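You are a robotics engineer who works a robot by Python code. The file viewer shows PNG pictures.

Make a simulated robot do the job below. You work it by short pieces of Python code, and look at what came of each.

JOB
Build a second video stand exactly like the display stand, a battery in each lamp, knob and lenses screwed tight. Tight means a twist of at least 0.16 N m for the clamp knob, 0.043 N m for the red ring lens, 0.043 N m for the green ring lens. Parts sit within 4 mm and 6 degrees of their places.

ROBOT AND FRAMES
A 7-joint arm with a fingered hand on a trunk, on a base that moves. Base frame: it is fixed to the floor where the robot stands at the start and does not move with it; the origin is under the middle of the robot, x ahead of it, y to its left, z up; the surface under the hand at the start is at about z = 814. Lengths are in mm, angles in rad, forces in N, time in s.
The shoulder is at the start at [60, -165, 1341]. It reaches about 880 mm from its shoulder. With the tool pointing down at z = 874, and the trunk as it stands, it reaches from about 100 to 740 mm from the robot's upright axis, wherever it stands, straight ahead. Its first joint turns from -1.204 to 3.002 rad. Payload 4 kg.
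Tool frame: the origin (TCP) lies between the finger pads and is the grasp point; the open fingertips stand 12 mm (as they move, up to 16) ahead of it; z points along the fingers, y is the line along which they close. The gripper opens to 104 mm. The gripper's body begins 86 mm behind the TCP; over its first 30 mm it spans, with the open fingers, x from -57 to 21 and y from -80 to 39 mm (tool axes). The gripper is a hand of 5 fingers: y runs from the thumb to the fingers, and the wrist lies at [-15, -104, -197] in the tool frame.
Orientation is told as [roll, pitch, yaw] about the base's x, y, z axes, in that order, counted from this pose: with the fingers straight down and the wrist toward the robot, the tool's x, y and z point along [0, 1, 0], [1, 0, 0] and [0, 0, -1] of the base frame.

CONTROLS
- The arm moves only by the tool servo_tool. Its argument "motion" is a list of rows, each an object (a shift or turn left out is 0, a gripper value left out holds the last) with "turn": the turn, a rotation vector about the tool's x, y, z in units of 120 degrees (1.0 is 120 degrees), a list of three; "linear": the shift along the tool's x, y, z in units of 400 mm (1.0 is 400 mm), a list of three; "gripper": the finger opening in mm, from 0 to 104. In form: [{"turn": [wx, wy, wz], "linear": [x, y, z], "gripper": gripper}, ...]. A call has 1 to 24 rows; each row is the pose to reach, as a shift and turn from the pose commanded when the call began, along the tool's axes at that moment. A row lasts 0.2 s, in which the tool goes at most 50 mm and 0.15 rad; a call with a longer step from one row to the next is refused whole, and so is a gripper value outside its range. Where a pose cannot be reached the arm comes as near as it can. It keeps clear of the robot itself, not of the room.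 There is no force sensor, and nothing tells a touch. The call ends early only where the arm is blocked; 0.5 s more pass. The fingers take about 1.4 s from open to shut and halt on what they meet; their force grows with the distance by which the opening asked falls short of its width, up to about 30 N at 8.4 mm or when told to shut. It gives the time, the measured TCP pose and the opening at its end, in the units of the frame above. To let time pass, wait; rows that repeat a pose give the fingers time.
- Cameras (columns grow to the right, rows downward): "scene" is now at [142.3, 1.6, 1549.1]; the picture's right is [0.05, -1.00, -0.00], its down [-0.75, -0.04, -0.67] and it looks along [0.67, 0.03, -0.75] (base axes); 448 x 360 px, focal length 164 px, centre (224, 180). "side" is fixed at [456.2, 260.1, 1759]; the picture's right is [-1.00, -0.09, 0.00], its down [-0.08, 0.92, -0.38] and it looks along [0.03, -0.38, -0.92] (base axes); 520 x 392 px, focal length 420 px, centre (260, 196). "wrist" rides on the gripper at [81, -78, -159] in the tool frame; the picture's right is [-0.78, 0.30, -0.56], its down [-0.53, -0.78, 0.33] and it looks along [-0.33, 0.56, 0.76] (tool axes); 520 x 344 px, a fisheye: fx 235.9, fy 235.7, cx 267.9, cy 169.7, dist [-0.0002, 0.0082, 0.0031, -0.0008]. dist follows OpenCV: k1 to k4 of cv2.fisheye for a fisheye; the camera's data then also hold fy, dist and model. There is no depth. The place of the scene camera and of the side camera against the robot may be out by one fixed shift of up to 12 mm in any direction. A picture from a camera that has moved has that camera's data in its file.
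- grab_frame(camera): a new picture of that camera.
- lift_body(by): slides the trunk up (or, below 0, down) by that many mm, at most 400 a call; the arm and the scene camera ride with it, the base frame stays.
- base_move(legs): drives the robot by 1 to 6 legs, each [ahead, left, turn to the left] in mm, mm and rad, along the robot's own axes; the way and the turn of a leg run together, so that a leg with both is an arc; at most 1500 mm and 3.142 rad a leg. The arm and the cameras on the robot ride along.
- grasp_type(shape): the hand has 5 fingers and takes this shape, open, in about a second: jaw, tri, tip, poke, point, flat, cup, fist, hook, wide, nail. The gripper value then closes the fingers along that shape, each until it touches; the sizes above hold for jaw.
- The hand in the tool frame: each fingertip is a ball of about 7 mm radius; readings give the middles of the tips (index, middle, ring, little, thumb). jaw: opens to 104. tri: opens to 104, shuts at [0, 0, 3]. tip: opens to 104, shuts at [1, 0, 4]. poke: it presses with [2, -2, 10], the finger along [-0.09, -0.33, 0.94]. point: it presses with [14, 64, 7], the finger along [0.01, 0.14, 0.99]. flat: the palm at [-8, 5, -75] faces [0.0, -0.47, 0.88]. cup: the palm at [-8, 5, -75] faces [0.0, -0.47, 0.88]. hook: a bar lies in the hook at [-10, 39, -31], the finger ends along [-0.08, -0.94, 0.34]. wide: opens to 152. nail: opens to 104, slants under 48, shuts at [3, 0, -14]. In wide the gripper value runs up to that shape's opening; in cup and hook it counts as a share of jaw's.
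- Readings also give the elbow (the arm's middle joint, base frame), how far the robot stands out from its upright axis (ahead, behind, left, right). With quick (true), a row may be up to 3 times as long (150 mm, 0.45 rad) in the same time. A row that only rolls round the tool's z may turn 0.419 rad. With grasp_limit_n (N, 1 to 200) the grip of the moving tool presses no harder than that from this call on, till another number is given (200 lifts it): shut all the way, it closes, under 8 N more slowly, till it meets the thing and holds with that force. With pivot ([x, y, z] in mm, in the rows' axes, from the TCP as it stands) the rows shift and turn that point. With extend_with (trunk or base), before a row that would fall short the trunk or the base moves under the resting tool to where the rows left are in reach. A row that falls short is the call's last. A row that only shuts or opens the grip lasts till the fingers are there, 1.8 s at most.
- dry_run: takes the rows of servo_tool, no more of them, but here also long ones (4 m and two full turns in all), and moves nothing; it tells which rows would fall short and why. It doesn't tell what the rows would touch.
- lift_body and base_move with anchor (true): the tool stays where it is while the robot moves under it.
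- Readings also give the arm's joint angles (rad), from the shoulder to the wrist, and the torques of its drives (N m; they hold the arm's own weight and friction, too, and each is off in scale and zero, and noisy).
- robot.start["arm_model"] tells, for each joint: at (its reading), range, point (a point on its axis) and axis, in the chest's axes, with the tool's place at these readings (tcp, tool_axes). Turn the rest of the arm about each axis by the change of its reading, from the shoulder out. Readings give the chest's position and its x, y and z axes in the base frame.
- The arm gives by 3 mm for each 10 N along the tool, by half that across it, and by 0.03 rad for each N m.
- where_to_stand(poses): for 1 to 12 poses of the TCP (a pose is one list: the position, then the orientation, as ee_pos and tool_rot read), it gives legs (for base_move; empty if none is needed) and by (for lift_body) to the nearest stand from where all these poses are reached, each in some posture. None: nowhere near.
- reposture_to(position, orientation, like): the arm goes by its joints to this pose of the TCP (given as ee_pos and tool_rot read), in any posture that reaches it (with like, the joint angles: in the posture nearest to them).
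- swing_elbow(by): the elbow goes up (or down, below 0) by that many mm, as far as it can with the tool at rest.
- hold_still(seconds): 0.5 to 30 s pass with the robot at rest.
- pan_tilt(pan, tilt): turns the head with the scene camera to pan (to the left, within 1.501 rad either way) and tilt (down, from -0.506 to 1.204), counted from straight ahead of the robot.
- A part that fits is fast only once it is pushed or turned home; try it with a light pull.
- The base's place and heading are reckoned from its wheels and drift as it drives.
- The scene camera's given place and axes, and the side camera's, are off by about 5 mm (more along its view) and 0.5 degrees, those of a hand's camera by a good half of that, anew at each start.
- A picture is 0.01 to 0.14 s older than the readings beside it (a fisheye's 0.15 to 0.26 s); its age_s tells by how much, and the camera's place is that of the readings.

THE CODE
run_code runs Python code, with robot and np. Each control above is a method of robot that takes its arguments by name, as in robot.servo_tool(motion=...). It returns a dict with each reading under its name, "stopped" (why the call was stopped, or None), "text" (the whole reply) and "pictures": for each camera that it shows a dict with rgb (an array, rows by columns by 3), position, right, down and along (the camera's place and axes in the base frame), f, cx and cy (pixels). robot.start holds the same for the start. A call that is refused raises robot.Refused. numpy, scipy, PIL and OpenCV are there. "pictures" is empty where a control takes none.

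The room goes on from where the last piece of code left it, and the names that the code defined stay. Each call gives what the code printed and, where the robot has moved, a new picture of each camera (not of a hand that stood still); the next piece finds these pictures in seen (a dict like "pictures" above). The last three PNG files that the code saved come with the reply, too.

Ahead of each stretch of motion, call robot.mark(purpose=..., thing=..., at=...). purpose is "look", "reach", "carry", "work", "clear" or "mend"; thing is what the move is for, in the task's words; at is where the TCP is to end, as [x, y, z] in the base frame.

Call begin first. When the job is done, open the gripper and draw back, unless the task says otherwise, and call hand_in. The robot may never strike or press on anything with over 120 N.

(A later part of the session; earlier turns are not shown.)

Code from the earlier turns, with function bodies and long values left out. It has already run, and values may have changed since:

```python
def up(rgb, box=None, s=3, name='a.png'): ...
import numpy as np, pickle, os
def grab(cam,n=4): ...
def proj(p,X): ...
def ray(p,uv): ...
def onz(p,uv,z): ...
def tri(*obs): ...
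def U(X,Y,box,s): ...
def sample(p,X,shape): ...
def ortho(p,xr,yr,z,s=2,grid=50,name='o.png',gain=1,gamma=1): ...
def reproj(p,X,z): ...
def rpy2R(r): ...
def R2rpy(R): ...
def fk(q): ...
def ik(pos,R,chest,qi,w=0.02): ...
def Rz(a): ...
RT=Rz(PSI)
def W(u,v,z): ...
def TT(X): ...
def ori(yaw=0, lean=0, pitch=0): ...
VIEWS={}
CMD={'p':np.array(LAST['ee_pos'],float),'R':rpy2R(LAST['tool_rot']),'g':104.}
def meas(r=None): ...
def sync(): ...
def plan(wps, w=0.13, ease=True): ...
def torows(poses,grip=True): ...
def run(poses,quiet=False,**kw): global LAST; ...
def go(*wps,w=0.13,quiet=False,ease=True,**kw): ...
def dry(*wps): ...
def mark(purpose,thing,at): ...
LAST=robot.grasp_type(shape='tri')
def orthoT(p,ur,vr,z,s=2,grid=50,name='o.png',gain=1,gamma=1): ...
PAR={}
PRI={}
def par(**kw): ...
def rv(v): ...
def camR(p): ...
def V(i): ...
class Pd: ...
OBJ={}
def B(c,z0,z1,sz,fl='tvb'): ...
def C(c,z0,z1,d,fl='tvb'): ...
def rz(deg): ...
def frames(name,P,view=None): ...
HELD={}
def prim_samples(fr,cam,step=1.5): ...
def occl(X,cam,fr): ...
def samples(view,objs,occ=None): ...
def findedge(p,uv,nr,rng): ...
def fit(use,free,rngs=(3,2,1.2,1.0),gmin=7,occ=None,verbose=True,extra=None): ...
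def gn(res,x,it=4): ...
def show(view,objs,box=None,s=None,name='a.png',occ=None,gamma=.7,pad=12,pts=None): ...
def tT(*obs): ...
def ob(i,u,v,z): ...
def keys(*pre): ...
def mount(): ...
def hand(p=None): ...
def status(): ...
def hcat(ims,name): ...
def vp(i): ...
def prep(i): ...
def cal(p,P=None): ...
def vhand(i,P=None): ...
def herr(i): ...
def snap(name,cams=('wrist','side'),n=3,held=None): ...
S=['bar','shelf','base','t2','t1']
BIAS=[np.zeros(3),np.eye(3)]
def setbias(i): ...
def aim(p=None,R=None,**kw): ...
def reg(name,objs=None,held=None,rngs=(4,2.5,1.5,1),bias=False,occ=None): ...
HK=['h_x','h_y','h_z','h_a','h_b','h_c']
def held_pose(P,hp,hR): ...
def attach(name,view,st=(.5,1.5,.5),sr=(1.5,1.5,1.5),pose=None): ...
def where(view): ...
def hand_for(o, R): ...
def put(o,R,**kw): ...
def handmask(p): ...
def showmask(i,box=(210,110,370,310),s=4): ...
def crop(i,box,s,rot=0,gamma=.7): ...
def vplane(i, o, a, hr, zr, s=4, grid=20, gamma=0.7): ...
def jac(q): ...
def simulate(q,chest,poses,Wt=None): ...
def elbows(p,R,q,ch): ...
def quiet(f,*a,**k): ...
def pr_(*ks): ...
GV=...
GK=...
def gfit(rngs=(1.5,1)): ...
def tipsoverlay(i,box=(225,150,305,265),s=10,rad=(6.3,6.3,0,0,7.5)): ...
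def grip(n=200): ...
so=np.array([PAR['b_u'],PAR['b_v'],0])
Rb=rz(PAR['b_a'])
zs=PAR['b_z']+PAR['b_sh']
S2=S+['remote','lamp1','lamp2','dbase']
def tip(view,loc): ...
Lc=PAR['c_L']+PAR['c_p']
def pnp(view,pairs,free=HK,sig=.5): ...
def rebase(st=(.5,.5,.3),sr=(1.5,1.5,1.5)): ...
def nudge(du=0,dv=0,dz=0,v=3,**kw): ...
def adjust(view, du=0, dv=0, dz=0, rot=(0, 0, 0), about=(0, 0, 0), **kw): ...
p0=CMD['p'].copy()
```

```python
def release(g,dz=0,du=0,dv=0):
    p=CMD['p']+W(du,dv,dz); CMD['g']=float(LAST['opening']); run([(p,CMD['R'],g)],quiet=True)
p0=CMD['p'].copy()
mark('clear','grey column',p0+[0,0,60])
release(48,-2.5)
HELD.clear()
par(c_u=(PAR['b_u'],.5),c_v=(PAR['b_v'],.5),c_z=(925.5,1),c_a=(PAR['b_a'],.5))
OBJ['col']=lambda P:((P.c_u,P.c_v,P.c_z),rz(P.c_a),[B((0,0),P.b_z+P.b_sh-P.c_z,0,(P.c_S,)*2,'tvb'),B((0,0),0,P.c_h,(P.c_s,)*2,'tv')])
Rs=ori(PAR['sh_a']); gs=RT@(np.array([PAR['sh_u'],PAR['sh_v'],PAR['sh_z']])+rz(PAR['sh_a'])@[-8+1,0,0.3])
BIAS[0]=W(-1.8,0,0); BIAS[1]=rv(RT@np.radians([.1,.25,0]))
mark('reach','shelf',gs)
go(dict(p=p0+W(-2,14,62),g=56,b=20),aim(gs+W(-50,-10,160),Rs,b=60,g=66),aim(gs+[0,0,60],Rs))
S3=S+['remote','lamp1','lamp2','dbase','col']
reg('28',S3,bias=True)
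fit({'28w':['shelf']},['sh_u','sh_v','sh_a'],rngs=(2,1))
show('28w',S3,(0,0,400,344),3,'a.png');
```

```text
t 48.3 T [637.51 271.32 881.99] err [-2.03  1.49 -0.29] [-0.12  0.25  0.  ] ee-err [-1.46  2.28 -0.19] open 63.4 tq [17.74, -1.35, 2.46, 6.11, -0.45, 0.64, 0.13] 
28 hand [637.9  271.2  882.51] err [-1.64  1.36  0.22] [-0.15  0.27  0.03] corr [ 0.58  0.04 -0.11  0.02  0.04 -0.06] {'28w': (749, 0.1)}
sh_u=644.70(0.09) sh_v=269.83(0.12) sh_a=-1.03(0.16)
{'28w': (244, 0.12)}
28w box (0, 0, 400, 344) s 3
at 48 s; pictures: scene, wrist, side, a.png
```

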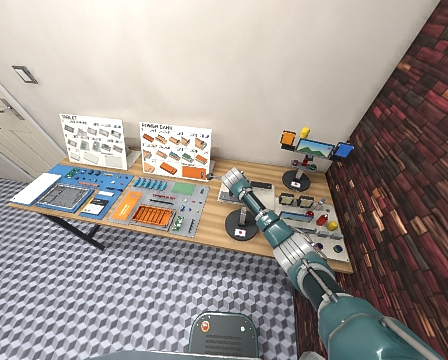

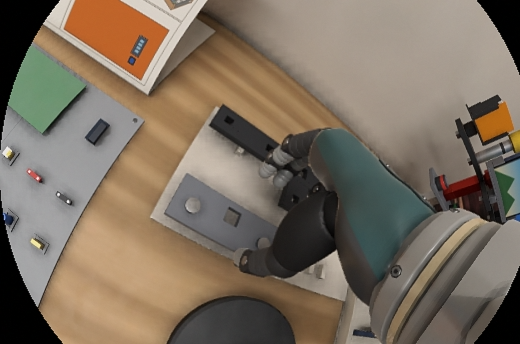

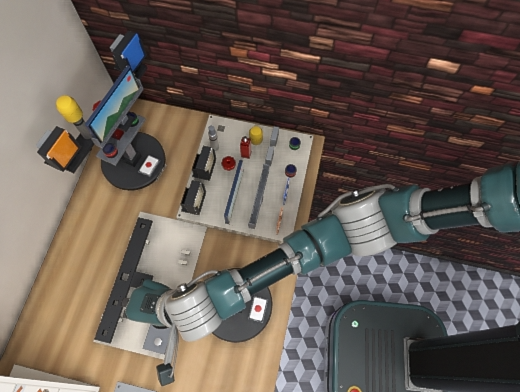

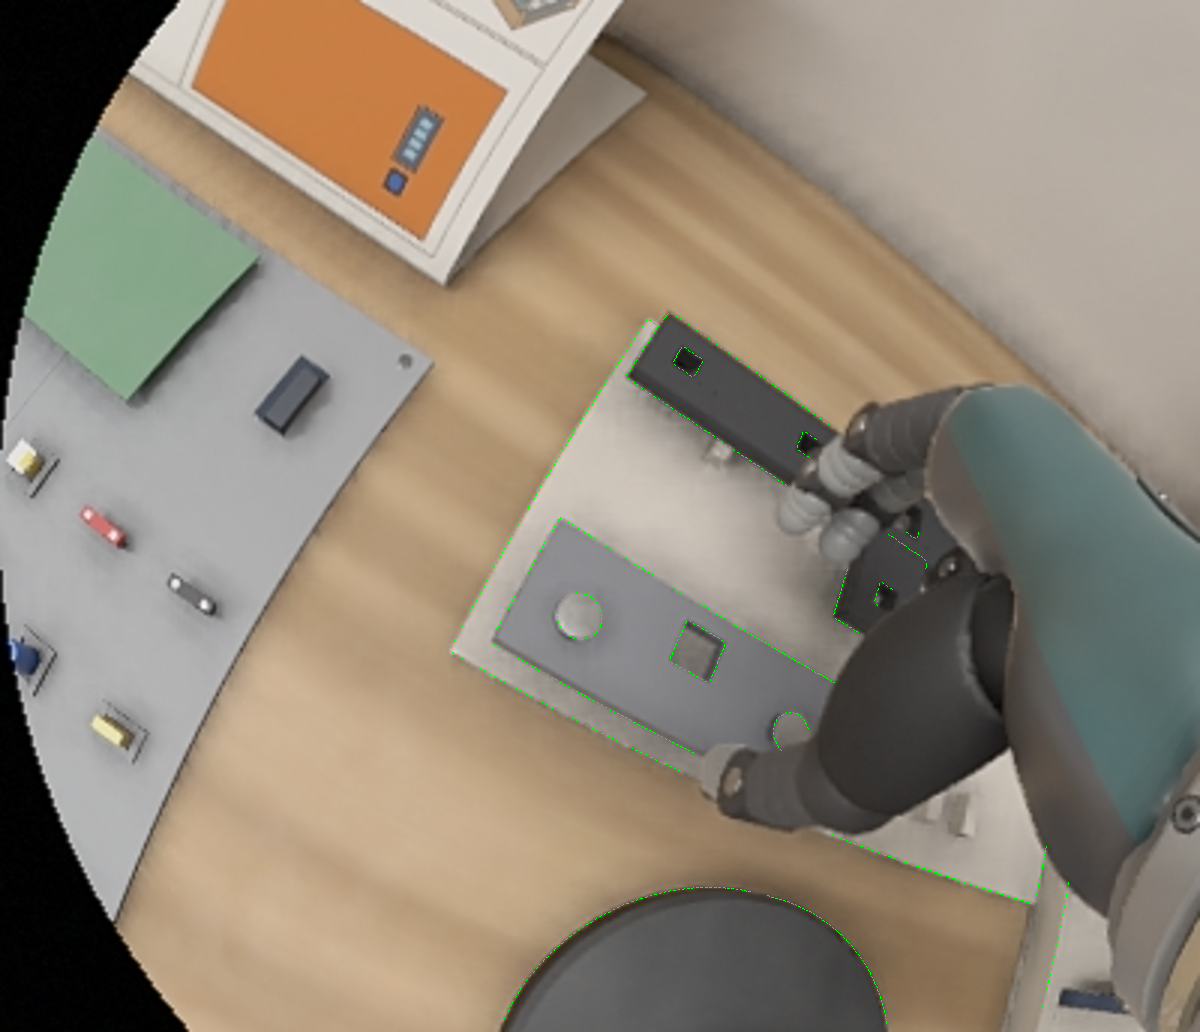

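```python
def fit(use,free,rngs=(3,2,1.2,1.0),gmin=7,occ=None,verbose=True,extra=None):
    free=list(free)
    for rng in rngs:
        D=[]
        for v,objs in use.items():
            for n,j,u,uv,nr in samples(v,objs,occ.get(v) if isinstance(occ,dict) else occ):
                off,g=findedge(VIEWS[v],uv,nr,rng); k=g>gmin
                if k.any(): D.append((v,n,j,u[k],(uv+off[:,None]*nr)[k],nr[k],np.minimum(g[k]/25,1)**.5/np.sqrt(1+k.sum()/15)))
        ends=np.r_[0,np.cumsum([len(d[3]) for d in D])]; s_=rng*.25
        def state(P):
            cams={v:cal(VIEWS[v],P) for v in use}; F={}
            for d in D:
                key=(d[1],d[0] if d[1] in HELD else 0)
                if key not in F: F[key]=frames(d[1],P,cams[d[0]])
            return cams,F
        def getfr(F,d): return F[(d[1],d[0] if d[1] in HELD else 0)][d[2]]
        def blk(d,cams,F):
            fr=getfr(F,d); return ((proj(cams[d[0]],fr[1]+(d[3]*fr[3])@fr[2].T)-d[4])*d[5]).sum(1)
        Wt=np.concatenate([d[6] for d in D])/.3
        sig=np.array([PRI[k][1] for k in free]); mu=np.array([PRI[k][0] for k in free])
        for it in range(4):
            P=dict(PAR); cams,F=state(P); e=np.concatenate([blk(d,cams,F) for d in D]); J=np.zeros((len(e),len(free)))
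            ex=np.asarray(extra(P),float) if extra else np.zeros(0); Jx=np.zeros((len(ex),len(free)))
            for a,k in enumerate(free):
                P[k]+=1e-3; c2,F2=state(P)
                chv={v:not(np.array_equal(c2[v]['position'],cams[v]['position']) and np.array_equal(c2[v]['_R'],cams[v]['_R'])) for v in use}
                cho={key:[not all(np.array_equal(x[i],y[i]) for i in(1,2,3)) for x,y in zip(F[key],F2[key])] for key in F}
                for b,d in enumerate(D):
                    if chv[d[0]] or cho[(d[1],d[0] if d[1] in HELD else 0)][d[2]]: J[ends[b]:ends[b+1],a]=(blk(d,c2,F2)-e[ends[b]:ends[b+1]])/1e-3
                if extra: Jx[:,a]=(np.asarray(extra(P))-ex)/1e-3
                P[k]=PAR[k]
            x=np.array([PAR[k] for k in free]); dx=np.zeros(len(x))
            for inner in range(8):
                w=Wt**2/(1+((e+J@dx)/s_)**2); Hs=J.T@(J*w[:,None])+np.diag(1/sig**2)+Jx.T@Jx
                dx=-np.linalg.solve(Hs,J.T@(w*e)+(x-mu)/sig**2+Jx.T@ex)
            PAR.update(zip(free,map(float,x+dx)))
            if np.abs(dx).max()<.3: break
    if verbose:
        sd_=np.sqrt(np.diag(np.linalg.inv(Hs))); print(' '.join('%s=%.2f(%.2f)'%(k,PAR[k],q) for k,q in zip(free,sd_)))
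        e=np.abs(e+J@dx); vv=np.concatenate([[d[0]]*len(d[3]) for d in D])
        print({v:(int((vv==v).sum()),round(float(np.median(e[vv==v])),2)) for v in use if (vv==v).any()})
def prior(**kw):
    for k,(m,s) in kw.items(): PRI[k]=(m,s)
prior(wtx=(3.8,.5),wty=(.7,.5),wtz=(-1.5,2.5),bar_L=(280,.4),bar_l=(122,.1),bar_m=(58,.1),bar_c=(44,.1),sh_s=(44,.1),sh_so=(12,.1),b_fo=(50,.2))
OBJ['col0']=lambda P:((P.c0_u,P.c0_v,P.c0_z),rz(P.c0_a),[B((0,0),P.t1_z-P.c0_z,0,(P.c_S,)*2,'tvb'),B((0,0),0,P.c_h,(P.c_s,)*2,'tv')])
par(c0_u=639.66,c0_v=-216.4,c0_z=914.5,c0_a=(0,1))
for v in GV: GV[v]=[o if o!='col' else 'col0' for o in GV[v]]
GV['11w']=GV['10w']; GV['13w']=GV['17w']=GV['24w']=S+['remote','dbase']; GV['28w']=S3
for i,poly in(('13w',[(183,198),(300,190),(300,235),(183,232)]),('17w',[(190,208),(300,180),(300,220),(190,238)]),('24w',[(190,208),(300,180),(300,220),(190,238)])):
    VIEWS[i]['excl']=[poly]; VIEWS[i].pop('_mask',None)
GK=[k for k in GK if k not in('c_u','c_v','c_z','c_a')]+keys('c0')+['rm_u','rm_v','rm_z','rm_a']
gfit((1.5,1))
print(vhand('4w')[0][2]-PAR['t2_z'])
for v in GV:
    if v[-1]=='w' and 'cmd' in VIEWS[v]: print(v,*herr(v),np.array([PAR[k] for k in vp(v)]))
```

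```text
bar_u=749.94(0.60) bar_v=201.69(0.57) bar_z=822.88(0.58) bar_a=0.12(0.06) bar_L=279.63(0.24) bar_W=33.85(0.09) bar_T=9.74(0.12) bar_tab=60.04(0.11) bar_h=10.59(0.07) bar_H=16.58(0.13) bar_l=122.00(0.07) bar_m=58.05(0.07) bar_c=44.03(0.07) sh_u=645.10(0.60) sh_v=270.89(0.55) sh_z=820.77(0.58) sh_a=-0.92(0.07) sh_L=129.89(0.17) sh_W=48.38(0.11) sh_T=7.20(0.26) sh_o=7.90(0.07) sh_H=16.88(0.08) sh_s=43.97(0.05) sh_so=12.00(0.07) sh_d=15.38(0.07) sh_sh=4.19(0.14) b_u=494.00(0.59) b_v=201.04(0.55) b_z=812.19(0.58) b_a=-0.87(0.10) b_D=159.55(0.14) b_S=32.64(0.12) b_sh=22.03(0.23) b_H=17.39(0.14) b_fo=50.15(0.07) b_fL=51.21(0.15) b_fW=33.29(0.12) b_fh=7.42(0.22) t2_u=690.62(0.61) t2_v=194.22(0.56) t2_z=802.61(0.57) t2_L=304.69(0.21) t2_W=167.85(0.26) t2_a=0.08(0.06) t1_u=542.65(0.66) t1_v=-103.94(0.60) t1_z=822.04(0.57) t1_L=290.81(0.29) t1_W=275.69(0.26) t1_a=0.12(0.07) b_ft=2.05(0.07) b_T=11.52(0.31) d_u=835.45(0.70) d_v=-83.09(0.64) d_a=-12.02(0.18) d_z=812.33(0.67) d_rz=13.19(0.24) c_S=21.58(0.16) c_s=15.74(0.14) c_h=26.73(0.45) r_u=560.05(0.67) r_v=-158.44(0.61) r_z=883.62(0.69) r_a=-0.04(0.38) r_S=21.86(0.12) r_s=15.75(0.14) r_h=7.90(0.37) r_d=5.67(0.13) r_t=22.55(0.38) m_u=639.90(0.70) m_v=-157.93(0.61) m_z=823.27(0.76) m_D=19.54(0.17) m_L=74.02(0.59) m_d=13.67(0.15) m_t=93.71(0.54) lr_u=441.61(0.69) lr_v=-133.49(0.61) lr_z=822.90(0.63) lg_u=446.67(0.72) lg_v=-209.65(0.68) lg_z=823.17(0.67) l_D=27.44(0.20) l_H=18.79(0.57) lp1_u=640.09(0.65) lp1_v=1.57(0.57) lp1_z=900.69(0.71) lp1_a=-0.00(0.21) lp2_u=640.40(0.67) lp2_v=-88.33(0.57) lp2_z=900.34(0.68) lp2_a=0.03(0.19) lp_W=59.54(0.21) lp_T=20.87(0.09) c0_u=640.80(0.72) c0_v=-216.31(0.70) c0_z=913.15(0.68) c0_a=0.68(0.45) rm_u=444.33(0.59) rm_v=202.97(0.70) rm_z=827.76(0.99) rm_a=0.21(0.42) wtx=3.91(0.40) wty=0.71(0.43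) wtz=-2.43(0.73) wrx=-0.05(0.05) wry=-0.24(0.04) wrz=-0.07(0.05) stx=2.11(1.53) sty=-5.99(1.70) stz=3.18(0.84) srx=-0.48(0.10) sry=0.05(0.09) srz=-0.17(0.05) o0x=-1.84(0.68) o0y=1.16(0.77) o0r=0.10(0.10)
{'0w': (1503, 0.11), '1w': (1224, 0.12), '2w': (1386, 0.09), '3w': (1301, 0.09), '4w': (1151, 0.12), '6w': (976, 0.12), '8w': (1066, 0.14), '9w': (1355, 0.12), '9s': (914, 0.1), '8s': (1540, 0.13), '10w': (1274, 0.15), '11w': (1304, 0.13), '13w': (1393, 0.11), '17w': (1472, 0.12), '24w': (1461, 0.13), '28w': (750, 0.09)} 15.12944483757019
14.302889889000312
3w [-0.75 -0.71 -0.47] [-0.07  0.15  0.03] [ 0.23 -0.61  0.83  0.13  0.08  0.01]
4w [-1.01  1.    3.6 ] [ 0.2  -0.29 -0.06] [-0.25 -0.46  0.97 -0.09 -0.02 -0.06]
6w [-2.79  0.34 -0.96] [ 0.11  0.34 -0.02] [-0.64  0.07  0.04  0.04  0.02  0.09]
8w [-0.7   0.4   0.34] [ 0.29  0.24 -0.25] [-0.06  0.8  -0.4  -0.06 -0.01  0.04]
9w [-1.33 -0.96 -0.47] [ 0.09 -0.1   0.11] [ 1.01  0.12 -0.22  0.03  0.04  0.02]
10w [-3.09 -0.03 -1.75] [0.33 0.43 0.18] [-0.27 -0.99 -1.26  0.02 -0.19 -0.06]
11w [-2.37  0.99 -1.08] [-0.09  0.15 -0.16] [-1.32  0.47 -0.31 -0.1  -0.09 -0.01]
13w [-1.39  0.25  2.39] [-0.1   0.37  0.13] [ 0.29  0.66  0.15 -0.04  0.04 -0.01]
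17w [-1.34  1.16 -0.01] [ 0.02  0.44 -0.07] [-0.21 -0.38  0.02  0.03 -0.05  0.05]
24w [-0.71  1.05  1.79] [ 0.18  0.41 -0.03] [ 1.15 -0.21 -1.13  0.08  0.03  0.  ]
28w [-1.63  1.6  -0.17] [-0.13  0.28  0.03] [ 0.25  0.01  0.11  0.01  0.02 -0.05]
at 48 s; pictures: none, as the robot has not moved
```

```python
par(c_u=(PAR['b_u'],.5),c_v=(PAR['b_v'],.5),c_z=(924.8,1),c_a=(PAR['b_a'],.5))
setbias('28w')
Rs=ori(PAR['sh_a']); gs=RT@(np.array([PAR['sh_u'],PAR['sh_v'],PAR['sh_z']])+rz(PAR['sh_a'])@[-8+.7,0,0.2])
go(aim(gs+[0,0,12],Rs),aim(gs,Rs,v=6,g=60))
reg('29',S3); print(TT(gs),LAST['fingertips'])
grip(15)
reg('30',[o for o in S3 if o!='shelf'],held='shelf',occ=['shelf'])
attach('shelf','30w',st=(.7,1.5,.4),sr=(1.5,1.5,1.5))
fit({'30w':['shelf']},HK,rngs=(3,2,1)); where('30w')
show('30w',S3,(130,110,340,300),6,'a.png');
```

```text
t 49.7 T [638.23 269.34 820.29] err [-1.2  -0.07 -0.85] [ 0.26 -0.   -0.09] ee-err [-0.66 -0.93 -0.33] open 59.0 tq [17.24, -2.33, 1.87, 5.85, -0.44, 0.52, 0.09] 
29 hand [638.36 269.87 822.11] err [-1.07  0.46  0.98] [ 0.35  0.01 -0.01] corr [ 0.41 -0.64 -1.64  0.1  -0.09  0.02] {'29w': (782, 0.13)}
[637.8  271.01 820.97] [[8.7, 36.9, 4.8], [-8.1, 37.0, 3.2], [-24.7, -8.2, -55.4], [-37.2, -8.2, -61.4], [0.1, -38.2, 2.3]]
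t 51.2 T [638.07 269.63 820.51] err [-1.36  0.23 -0.62] [ 0.27 -0.03 -0.09] ee-err [-0.68 -0.73 -0.03] open 42.5 tq [17.84, -1.93, 1.9, 5.69, -0.3, 0.44, 0.03] 
[[8.2, 28.5, 4.3], [-9.0, 27.3, 3.9], [-26.1, -6.6, -59.8], [-35.8, -8.2, -66.5], [0.8, -29.3, 3.0]]
30 hand [638.54 269.65 820.53] err [-0.89  0.24 -0.6 ] [ 0.34  0.04 -0.02] corr [-0.15 -0.15  0.1   0.06 -0.1   0.  ] {'30w': (521, 0.1)}
in hand [ 1.36  6.53 -0.19]
h_x=0.27(0.11) h_y=2.48(0.18) h_z=0.01(0.28) h_a=0.07(0.40) h_b=-0.16(0.53) h_c=-0.46(0.23)
{'30w': (221, 0.11)}
held at [647.58 271.12 820.77] rot [ 0.07 -0.16 -1.38]
30w box (130, 110, 340, 300) s 6
at 51 s; pictures: scene, wrist, side, a.png
```

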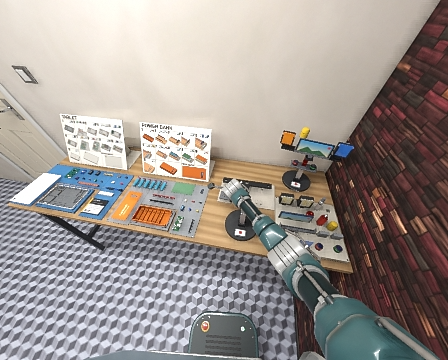

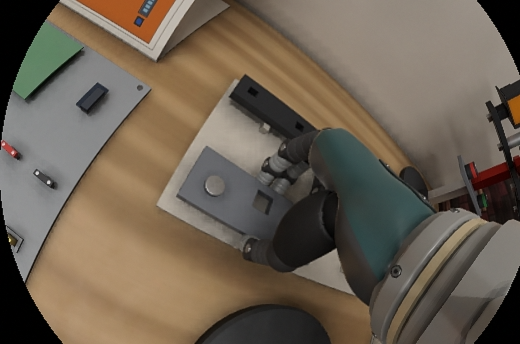

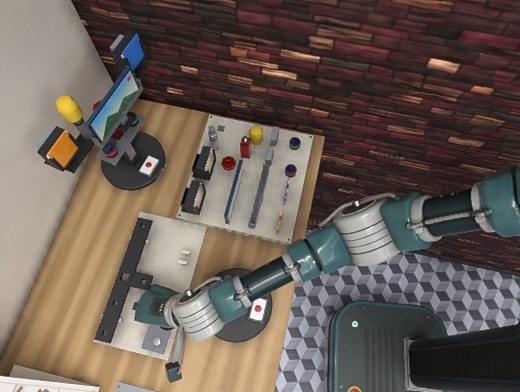

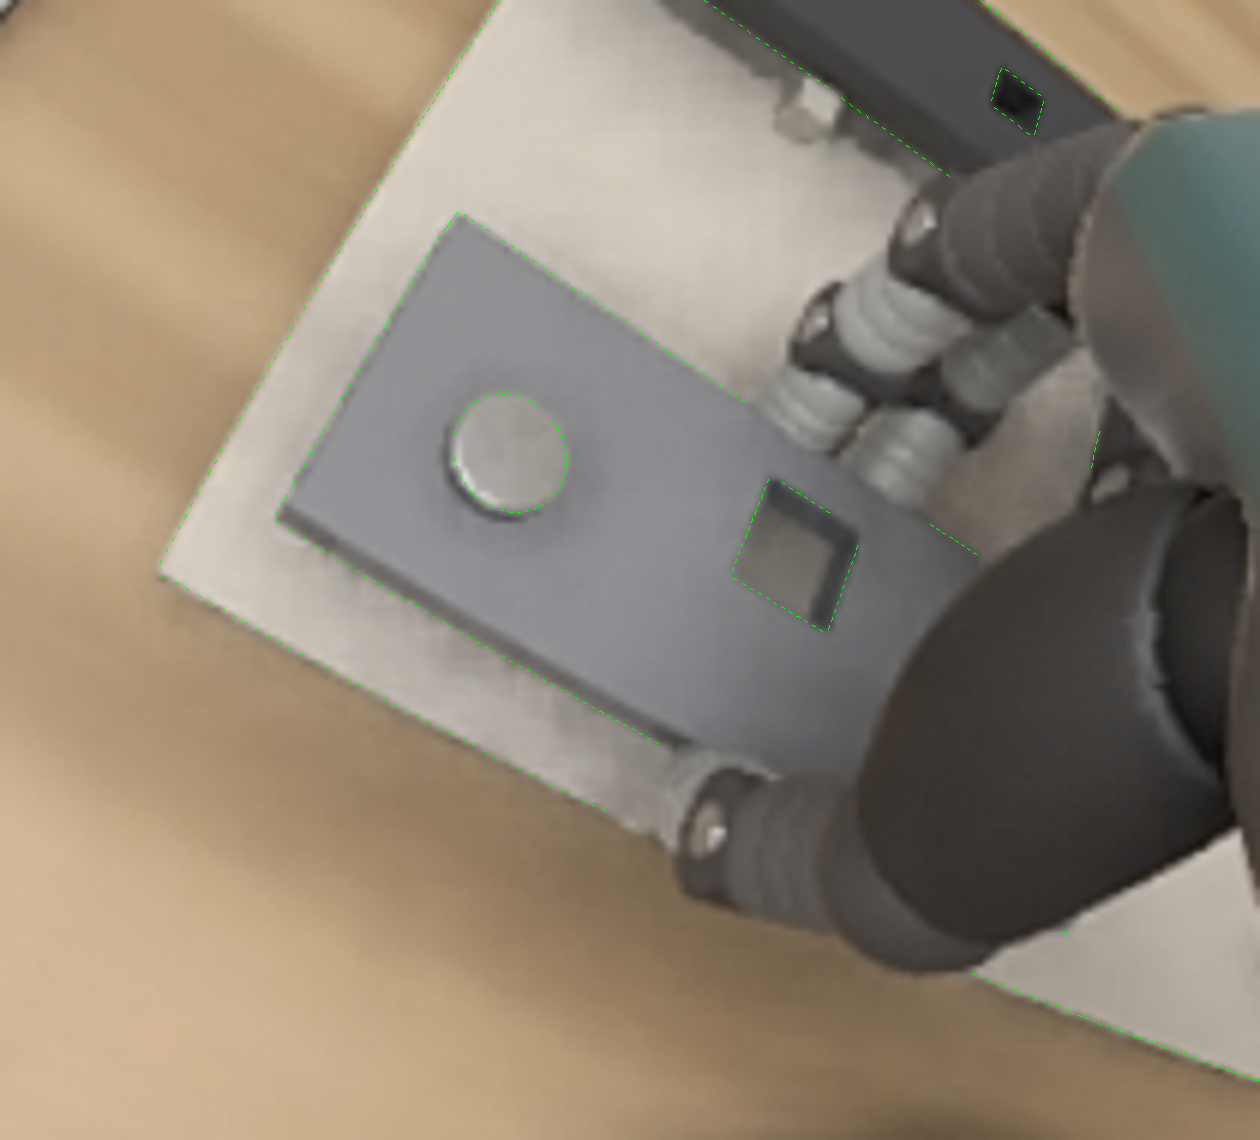

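```python
so=np.array([PAR['b_u'],PAR['b_v'],0]); Rb=rz(PAR['b_a'])
PAR['h_a']=PAR['h_b']=0
mark('carry','shelf',hand_for(so+[0,0,932.5],Rb)[0])
p0=CMD['p'].copy()
go(dict(p=p0+[0,0,15],v=9),dict(p=p0+W(-5,-5,110),b=50),put(so+[52,8,985],Rb))
S4=['bar','base','t2','t1','remote','lamp1','lamp2','dbase']
reg('31',S4,held='shelf',occ=['shelf','col'])
fit({'31w':['shelf']},HK,rngs=(3,2,1)); where('31w')
par(c_ru=(0,.5),c_rv=(0,.5))
def colpose(P):
    R=rv(np.radians([P.c_ru,P.c_rv,P.c_a])); zs=P.b_z+P.b_sh
    return np.array([P.c_u,P.c_v,zs])+R@[0,0,P.c_z-zs],R
OBJ['col']=lambda P:colpose(P)+([B((0,0),P.b_z+P.b_sh-P.c_z,0,(P.c_S,)*2,'tvb'),B((0,0),0,P.c_h,(P.c_s,)*2,'tv')],)
fit({'31w':['col']},['c_u','c_v','c_z','c_a','c_ru','c_rv'],rngs=(2,1.2,1),occ=['shelf'])
show('31w',S4+['shelf','col'],(130,110,340,344),5,'a.png');
```

```text
t 53.5 T [536.87 204.31 985.53] err [-1.75 -1.56  0.61] [-0.05 -0.04 -0.04] ee-err [ 0.1  -0.57  0.07] open 42.1 tq [14.88, 0.42, 3.35, 5.23, -0.36, 0.53, 0.04] 
31 hand [538.65 204.98 985.27] err [ 0.03 -0.9   0.34] [ 0.02 -0.27 -0.05] corr [-0.08 -0.23  0.32  0.11  0.08  0.11] {'31w': (819, 0.13)}
h_x=0.16(0.11) h_y=1.86(0.17) h_z=-0.04(0.28) h_a=-0.83(0.38) h_b=-0.16(0.54) h_c=-0.33(0.20)
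{'31w': (223, 0.12)}
held at [547.05 206.41 985.64] rot [-0.67 -0.71 -0.83]
c_u=493.88(0.25) c_v=200.78(0.37) c_z=924.51(0.85) c_a=-0.71(0.43) c_ru=-0.03(0.25) c_rv=-0.06(0.17)
{'31w': (275, 0.26)}
31w box (130, 110, 340, 344) s 5
at 53 s; pictures: scene, wrist, side, a.png
```

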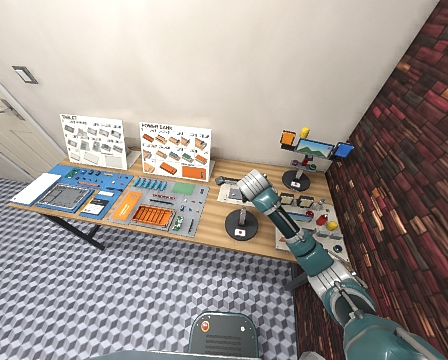

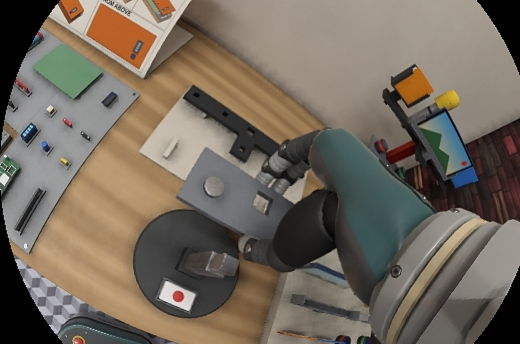

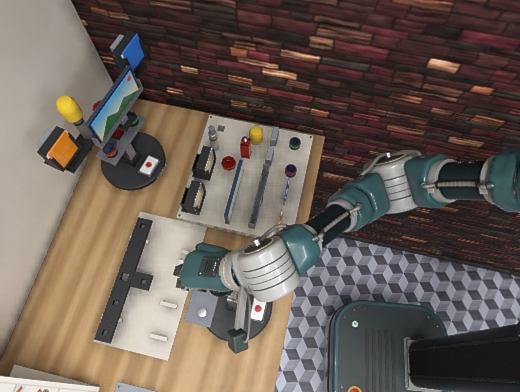

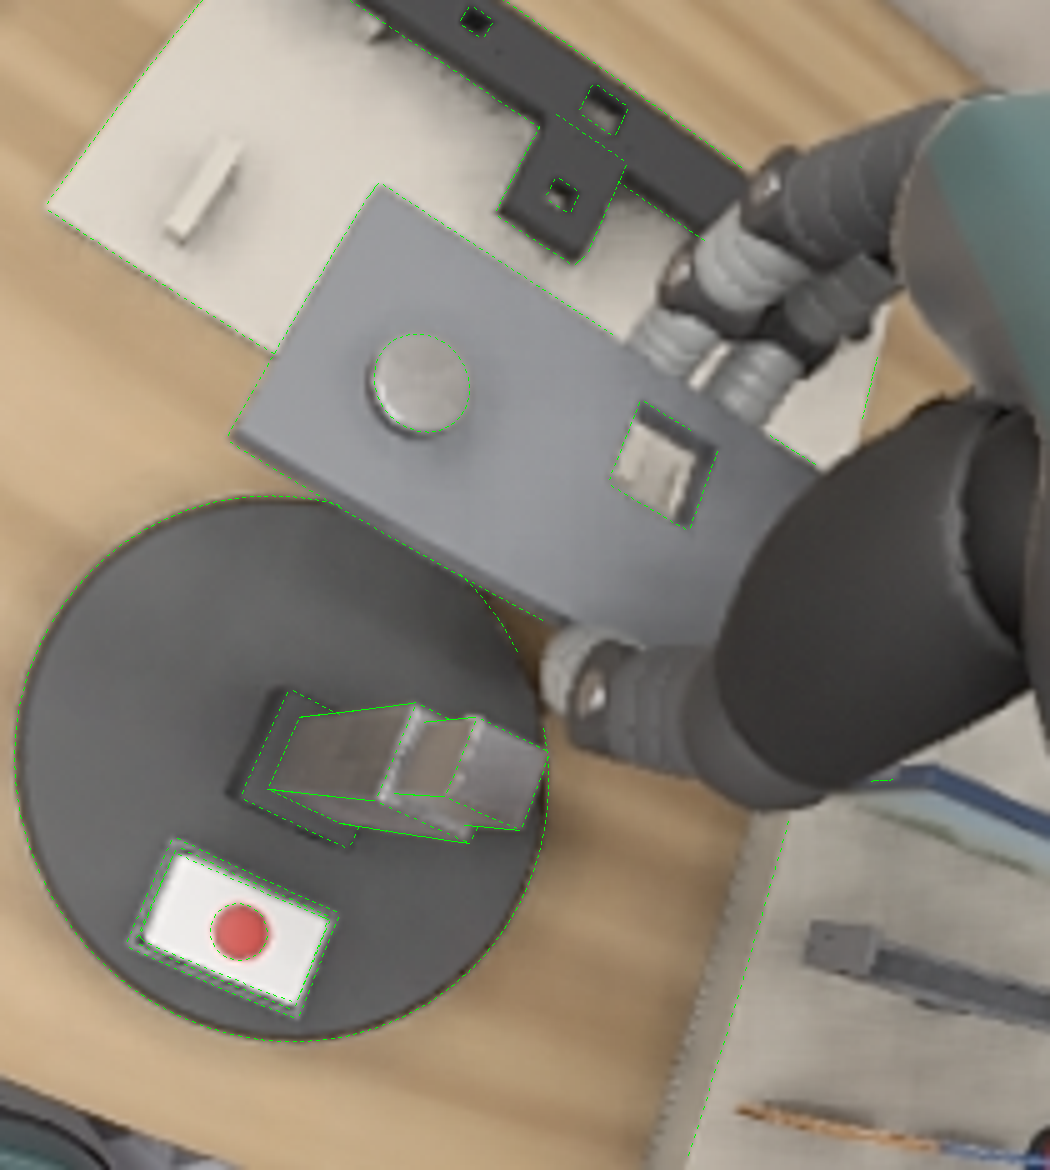

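```python
par(rm_u=444.3,rm_v=202.5,rm_z=(826,5),rm_a=(-.9,3),rm_ru=(0,8),rm_rv=(0,8))
OBJ['remote']=lambda P:((P.rm_u,P.rm_v,P.rm_z),rv(np.radians([P.rm_ru,P.rm_rv,P.rm_a])),[B((0,0),-P.rm_T,0,(P.rm_W,P.rm_L),'t'),C((0,P.rm_o),0,P.rm_oz,P.rm_d,'t')])
OBJ['dot']=lambda P:((P.rm_u,P.rm_v,P.rm_z),rv(np.radians([P.rm_ru,P.rm_rv,P.rm_a])),[C((0,P.rm_o),0,P.rm_oz,P.rm_d,'t')])
RV=['8w','13w','17w','24w','25w','31w','9s','10s']
fit({v:['dot'] for v in RV},['rm_u','rm_v','rm_z'],rngs=(2,1.2,1))
print('base z',PAR['b_z'],'display remote top over its base',PAR['d_rz'])
fit({v:['remote'] for v in RV},['rm_u','rm_v','rm_z','rm_a','rm_ru','rm_rv'],rngs=(1.2,1))
hcat([show('31w',['remote'],None,10,None,pad=8),show('25w',['remote'],None,10,None,pad=8),show('9s',['remote'],None,12,None,pad=8)],'a.png')
hcat([crop('31w',(150,270,205,320),10),crop('25w',(170,242,228,292),10),crop('10w',(143,55,193,105),10)],'b.png')
```

```text
rm_u=444.55(0.08) rm_v=201.74(0.20) rm_z=825.57(0.41)
{'8w': (30, 0.2), '13w': (26, 0.06), '17w': (26, 0.16), '24w': (27, 0.15), '25w': (28, 0.21), '31w': (22, 0.08), '9s': (14, 0.24), '10s': (14, 0.24)}
base z 812.1872880478686 display remote top over its base 13.188704143696677
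rm_u=444.62(0.07) rm_v=202.02(0.15) rm_z=825.82(0.30) rm_a=-1.14(0.35) rm_ru=-1.52(0.54) rm_rv=-1.63(1.13)
{'8w': (80, 0.16), '13w': (79, 0.26), '17w': (92, 0.33), '24w': (90, 0.36), '25w': (105, 0.46), '31w': (82, 0.23), '9s': (50, 0.29), '10s': (50, 0.29)}
31w box (151, 273, 203, 318) s 10
25w box (173, 246, 227, 289) s 10
9s box (242, 289, 273, 328) s 12
at 53 s; pictures: a.png, b.png
```

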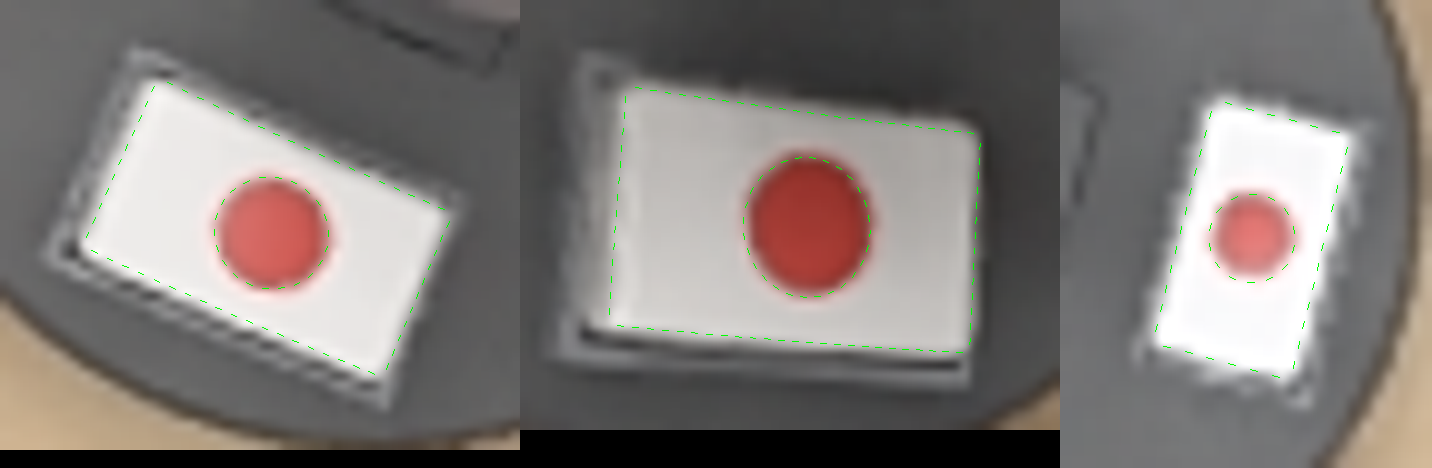

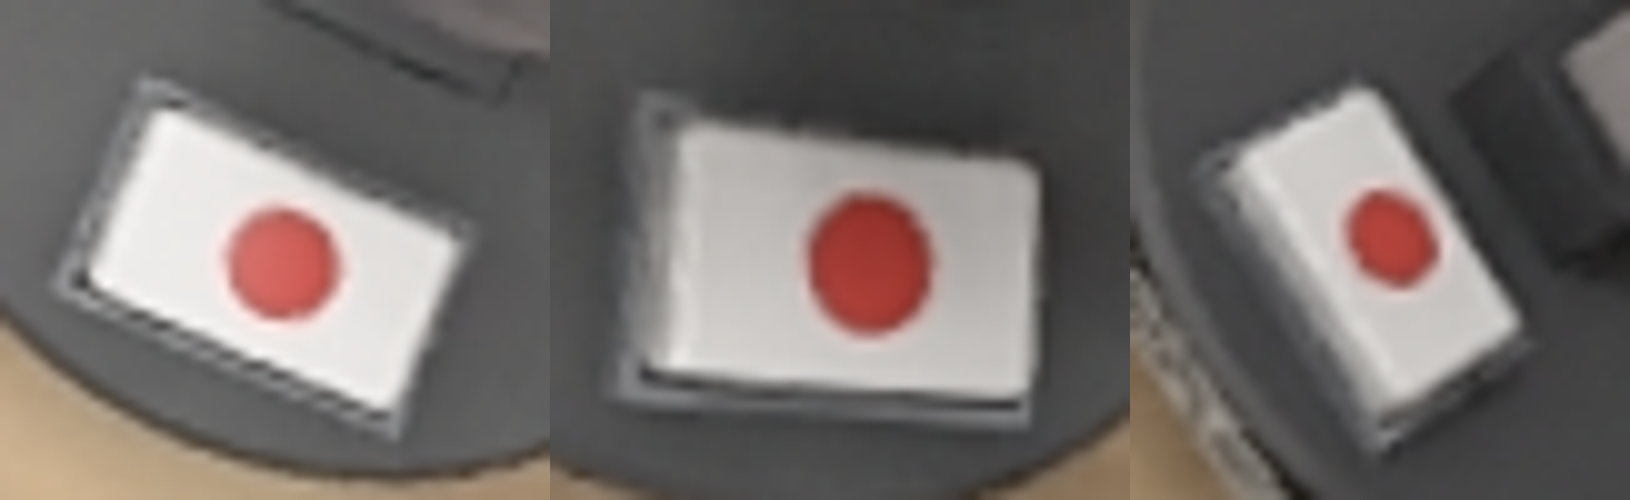

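```python
OBJ['remote']=lambda P:((P.rm_u,P.rm_v,P.rm_z),rz(P.rm_a),[C((0,P.rm_o),0,P.rm_oz,P.rm_d,'t')])
par(rm_u=444.55,rm_v=201.74,rm_z=825.57)
ct=np.array([PAR['c_u']+.05,PAR['c_v']+.1,0]); zt=PAR['c_z']+PAR['c_h']
PAR['h_a']=-.4;PAR['h_b']=0
BIAS[0]=W(-1.0,-.2,.8); BIAS[1]=rv(RT@np.radians([0,.1,0]))
go(put(ct+[0,0,978],Rb,b=14),put(ct+[0,0,zt+7.5+2.5],Rb,v=6))
reg('32',S4+['col'],held='shelf',occ=['shelf'])
fit({'32w':['shelf']},HK,rngs=(2,1)); where('32w'); print(tip('32w',(0,0,-7.5)),ct,zt)
hcat([show('32w',S4+['shelf','col'],(235,175,290,230),13,None),crop('32w',(235,175,290,230),13)],'a.png');
```

```text
t 55.2 T [485.44 200.79 961.16] err [-1.09  1.15  1.02] [0.21 0.26 0.12] ee-err [-1.94  1.48 -0.04] open 42.1 tq [11.6, 1.08, 3.08, 5.22, -0.57, 0.62, 0.1] 
32 hand [485.11 200.03 960.28] err [-1.41  0.38  0.14] [0.16 0.25 0.09] corr [ 0.35  0.53  0.62  0.02  0.07 -0.  ] {'32w': (850, 0.12)}
h_x=0.01(0.12) h_y=1.88(0.18) h_z=-0.01(0.28) h_a=-0.70(0.41) h_b=-0.08(0.52) h_c=0.15(0.23)
{'32w': (217, 0.14)}
held at [493.53 201.32 960.52] rot [-0.14  0.07 -0.31]
[493.52 201.3  953.02] [493.93 200.88   0.  ] 951.2392025260598
32w box (235, 175, 290, 230) s 13
at 55 s; pictures: scene, wrist, side, a.png
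```

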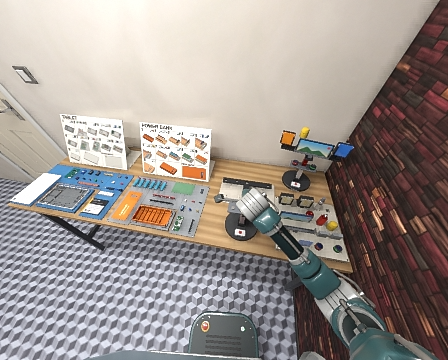

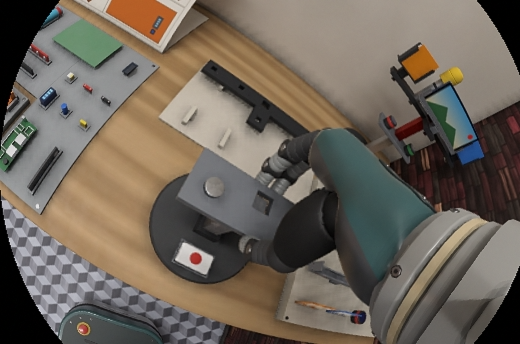

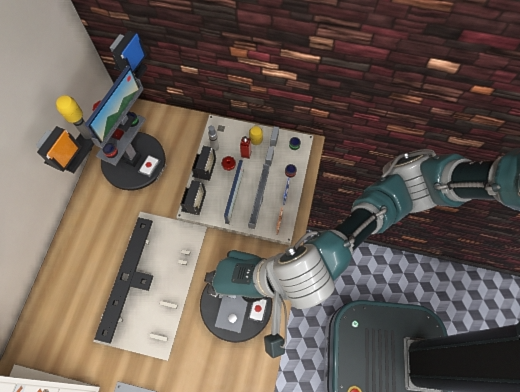

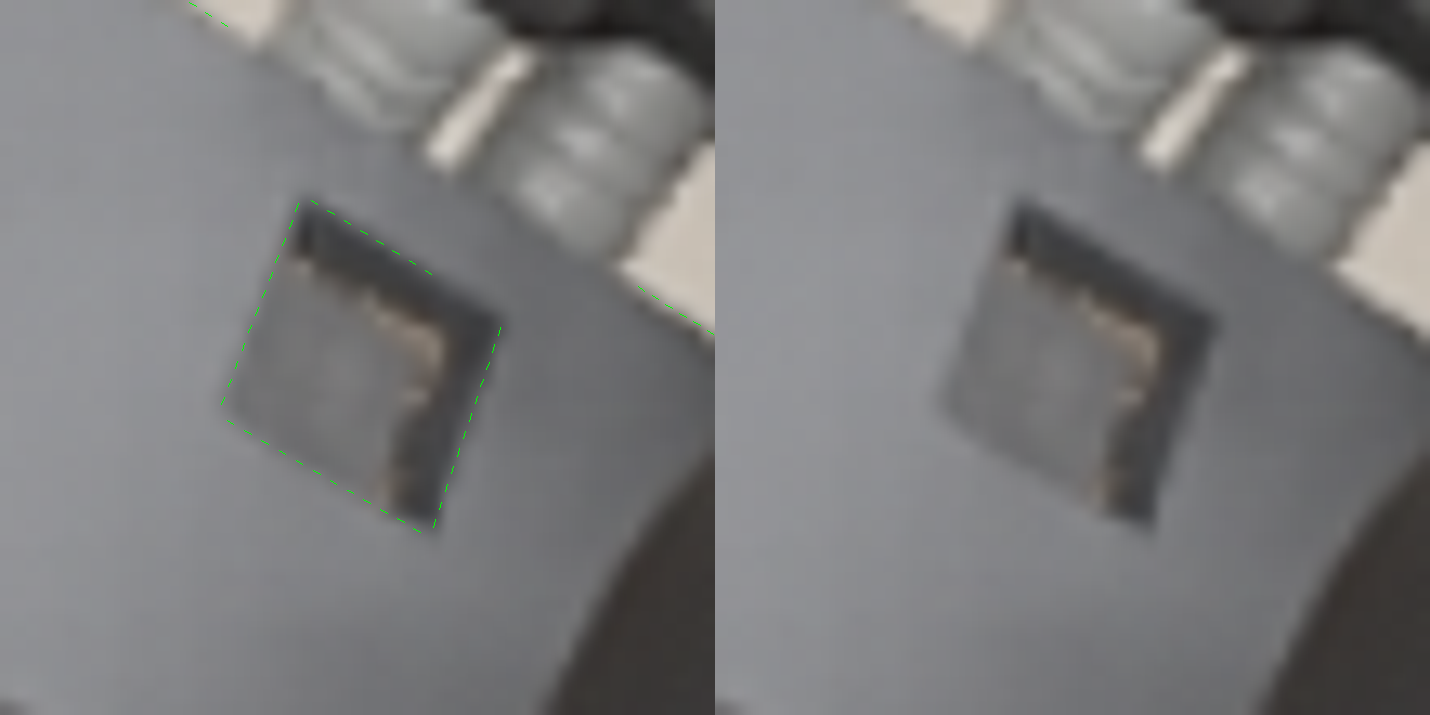

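```python
nudge(.3,-.4,-7,v=2.5)
reg('33',S4+['col'],held='shelf',occ=['shelf'])
fit({'33w':['shelf']},HK,rngs=(2,1)); where('33w')
hcat([show('33w',S4+['shelf','col'],(235,175,290,230),13,None),crop('33w',(235,175,290,230),13)],'a.png');
```

```text
t 56.1 T [484.78 199.59 953.65] err [-2.04  0.34  0.5 ] [0.12 0.29 0.06] ee-err [-1.54 -0.25 -1.84] open 42.2 tq [11.57, 1.71, 3.03, 5.55, -0.62, 0.53, 0.07] 
33 hand [485.01 199.4  953.93] err [-1.82  0.15  0.78] [0.19 0.15 0.1 ] corr [ 0.6  -0.02 -1.27  0.15  0.06  0.04] {'33w': (883, 0.12)}
h_x=0.17(0.12) h_y=2.17(0.19) h_z=-0.10(0.29) h_a=-0.33(0.41) h_b=-0.99(0.58) h_c=0.20(0.22)
{'33w': (217, 0.22)}
held at [493.72 200.85 954.28] rot [ 0.26 -0.94 -0.25]
33w box (235, 175, 290, 230) s 13
at 56 s; pictures: scene, wrist, side, a.png
```

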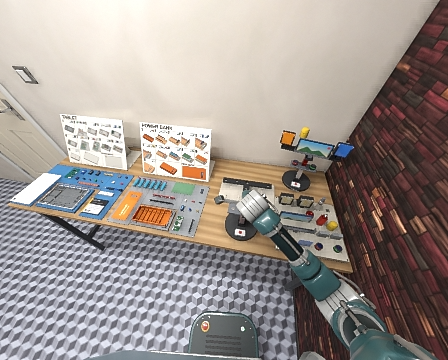

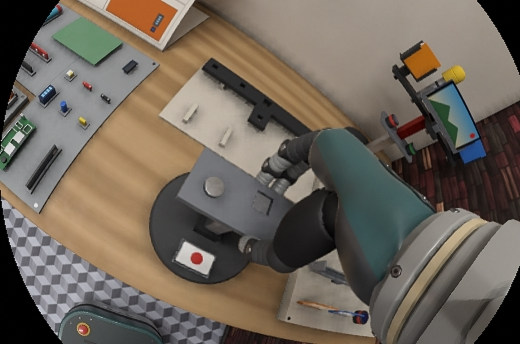

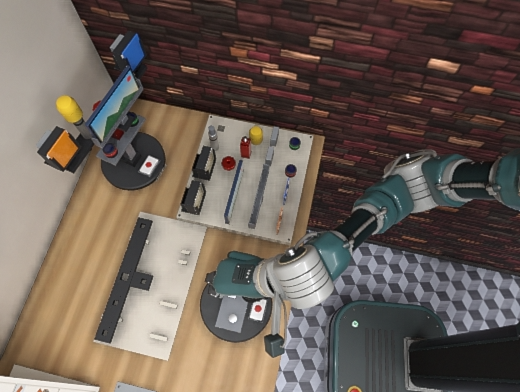

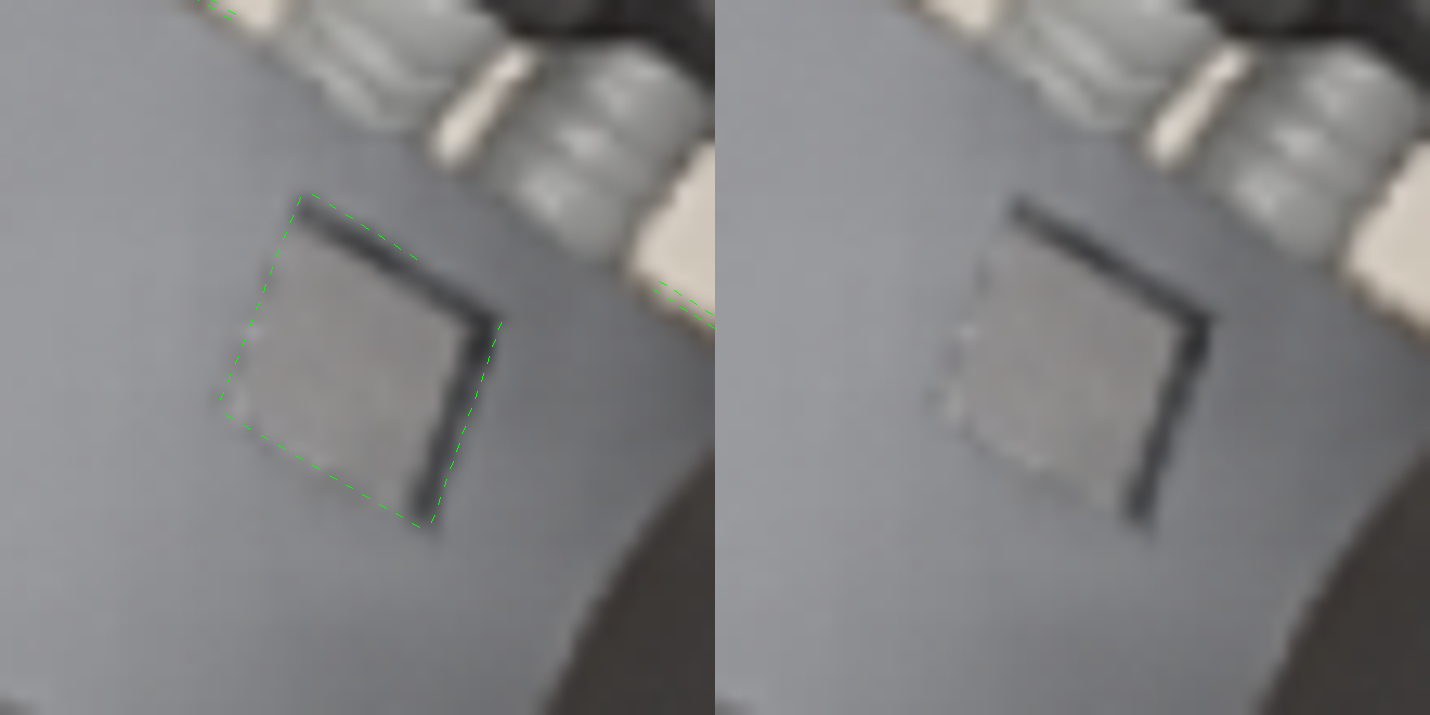

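```python
mark('work','shelf',CMD['p']+[0,0,-22])
p0=CMD['p'].copy()
go(dict(p=p0+W(.2,0,-18),v=6),dict(p=p0+W(.2,0,-25.5),v=2.5))
reg('34',S4+['col'],held='shelf',occ=['shelf'])
fit({'34w':['shelf']},HK,rngs=(2,1),occ=['col']); where('34w'); print(LAST['fingertips'])
show('34w',S4+['shelf','col'],(160,130,320,290),8,'a.png');
```

```text
t 57.7 T [485.79 199.95 931.79] err [-1.23  0.7   4.14] [0.21 0.09 0.09] ee-err [-1.13  0.44  3.66] open 42.2 tq [8.5, 1.53, 1.75, 3.28, -0.21, 0.25, 0.04] 
34 hand [485.61 199.38 931.61] err [-1.42  0.13  3.96] [0.24 0.04 0.05] corr [ 0.17  0.52 -0.07  0.05  0.06 -0.05] {'34w': (956, 0.12)}
h_x=0.12(0.12) h_y=1.90(0.19) h_z=-0.05(0.32) h_a=-0.20(0.45) h_b=-0.50(0.55) h_c=-0.14(0.25)
{'34w': (200, 0.15)}
held at [494.06 200.77 931.92] rot [ 0.44 -0.56 -0.63]
[[8.2, 28.5, 4.3], [-8.6, 28.1, 3.1], [-25.1, -4.1, -65.9], [-37.3, -5.5, -70.7], [-1.2, -30.4, 3.1]]
34w box (160, 130, 320, 290) s 8
at 58 s; pictures: scene, wrist, side, a.png
```

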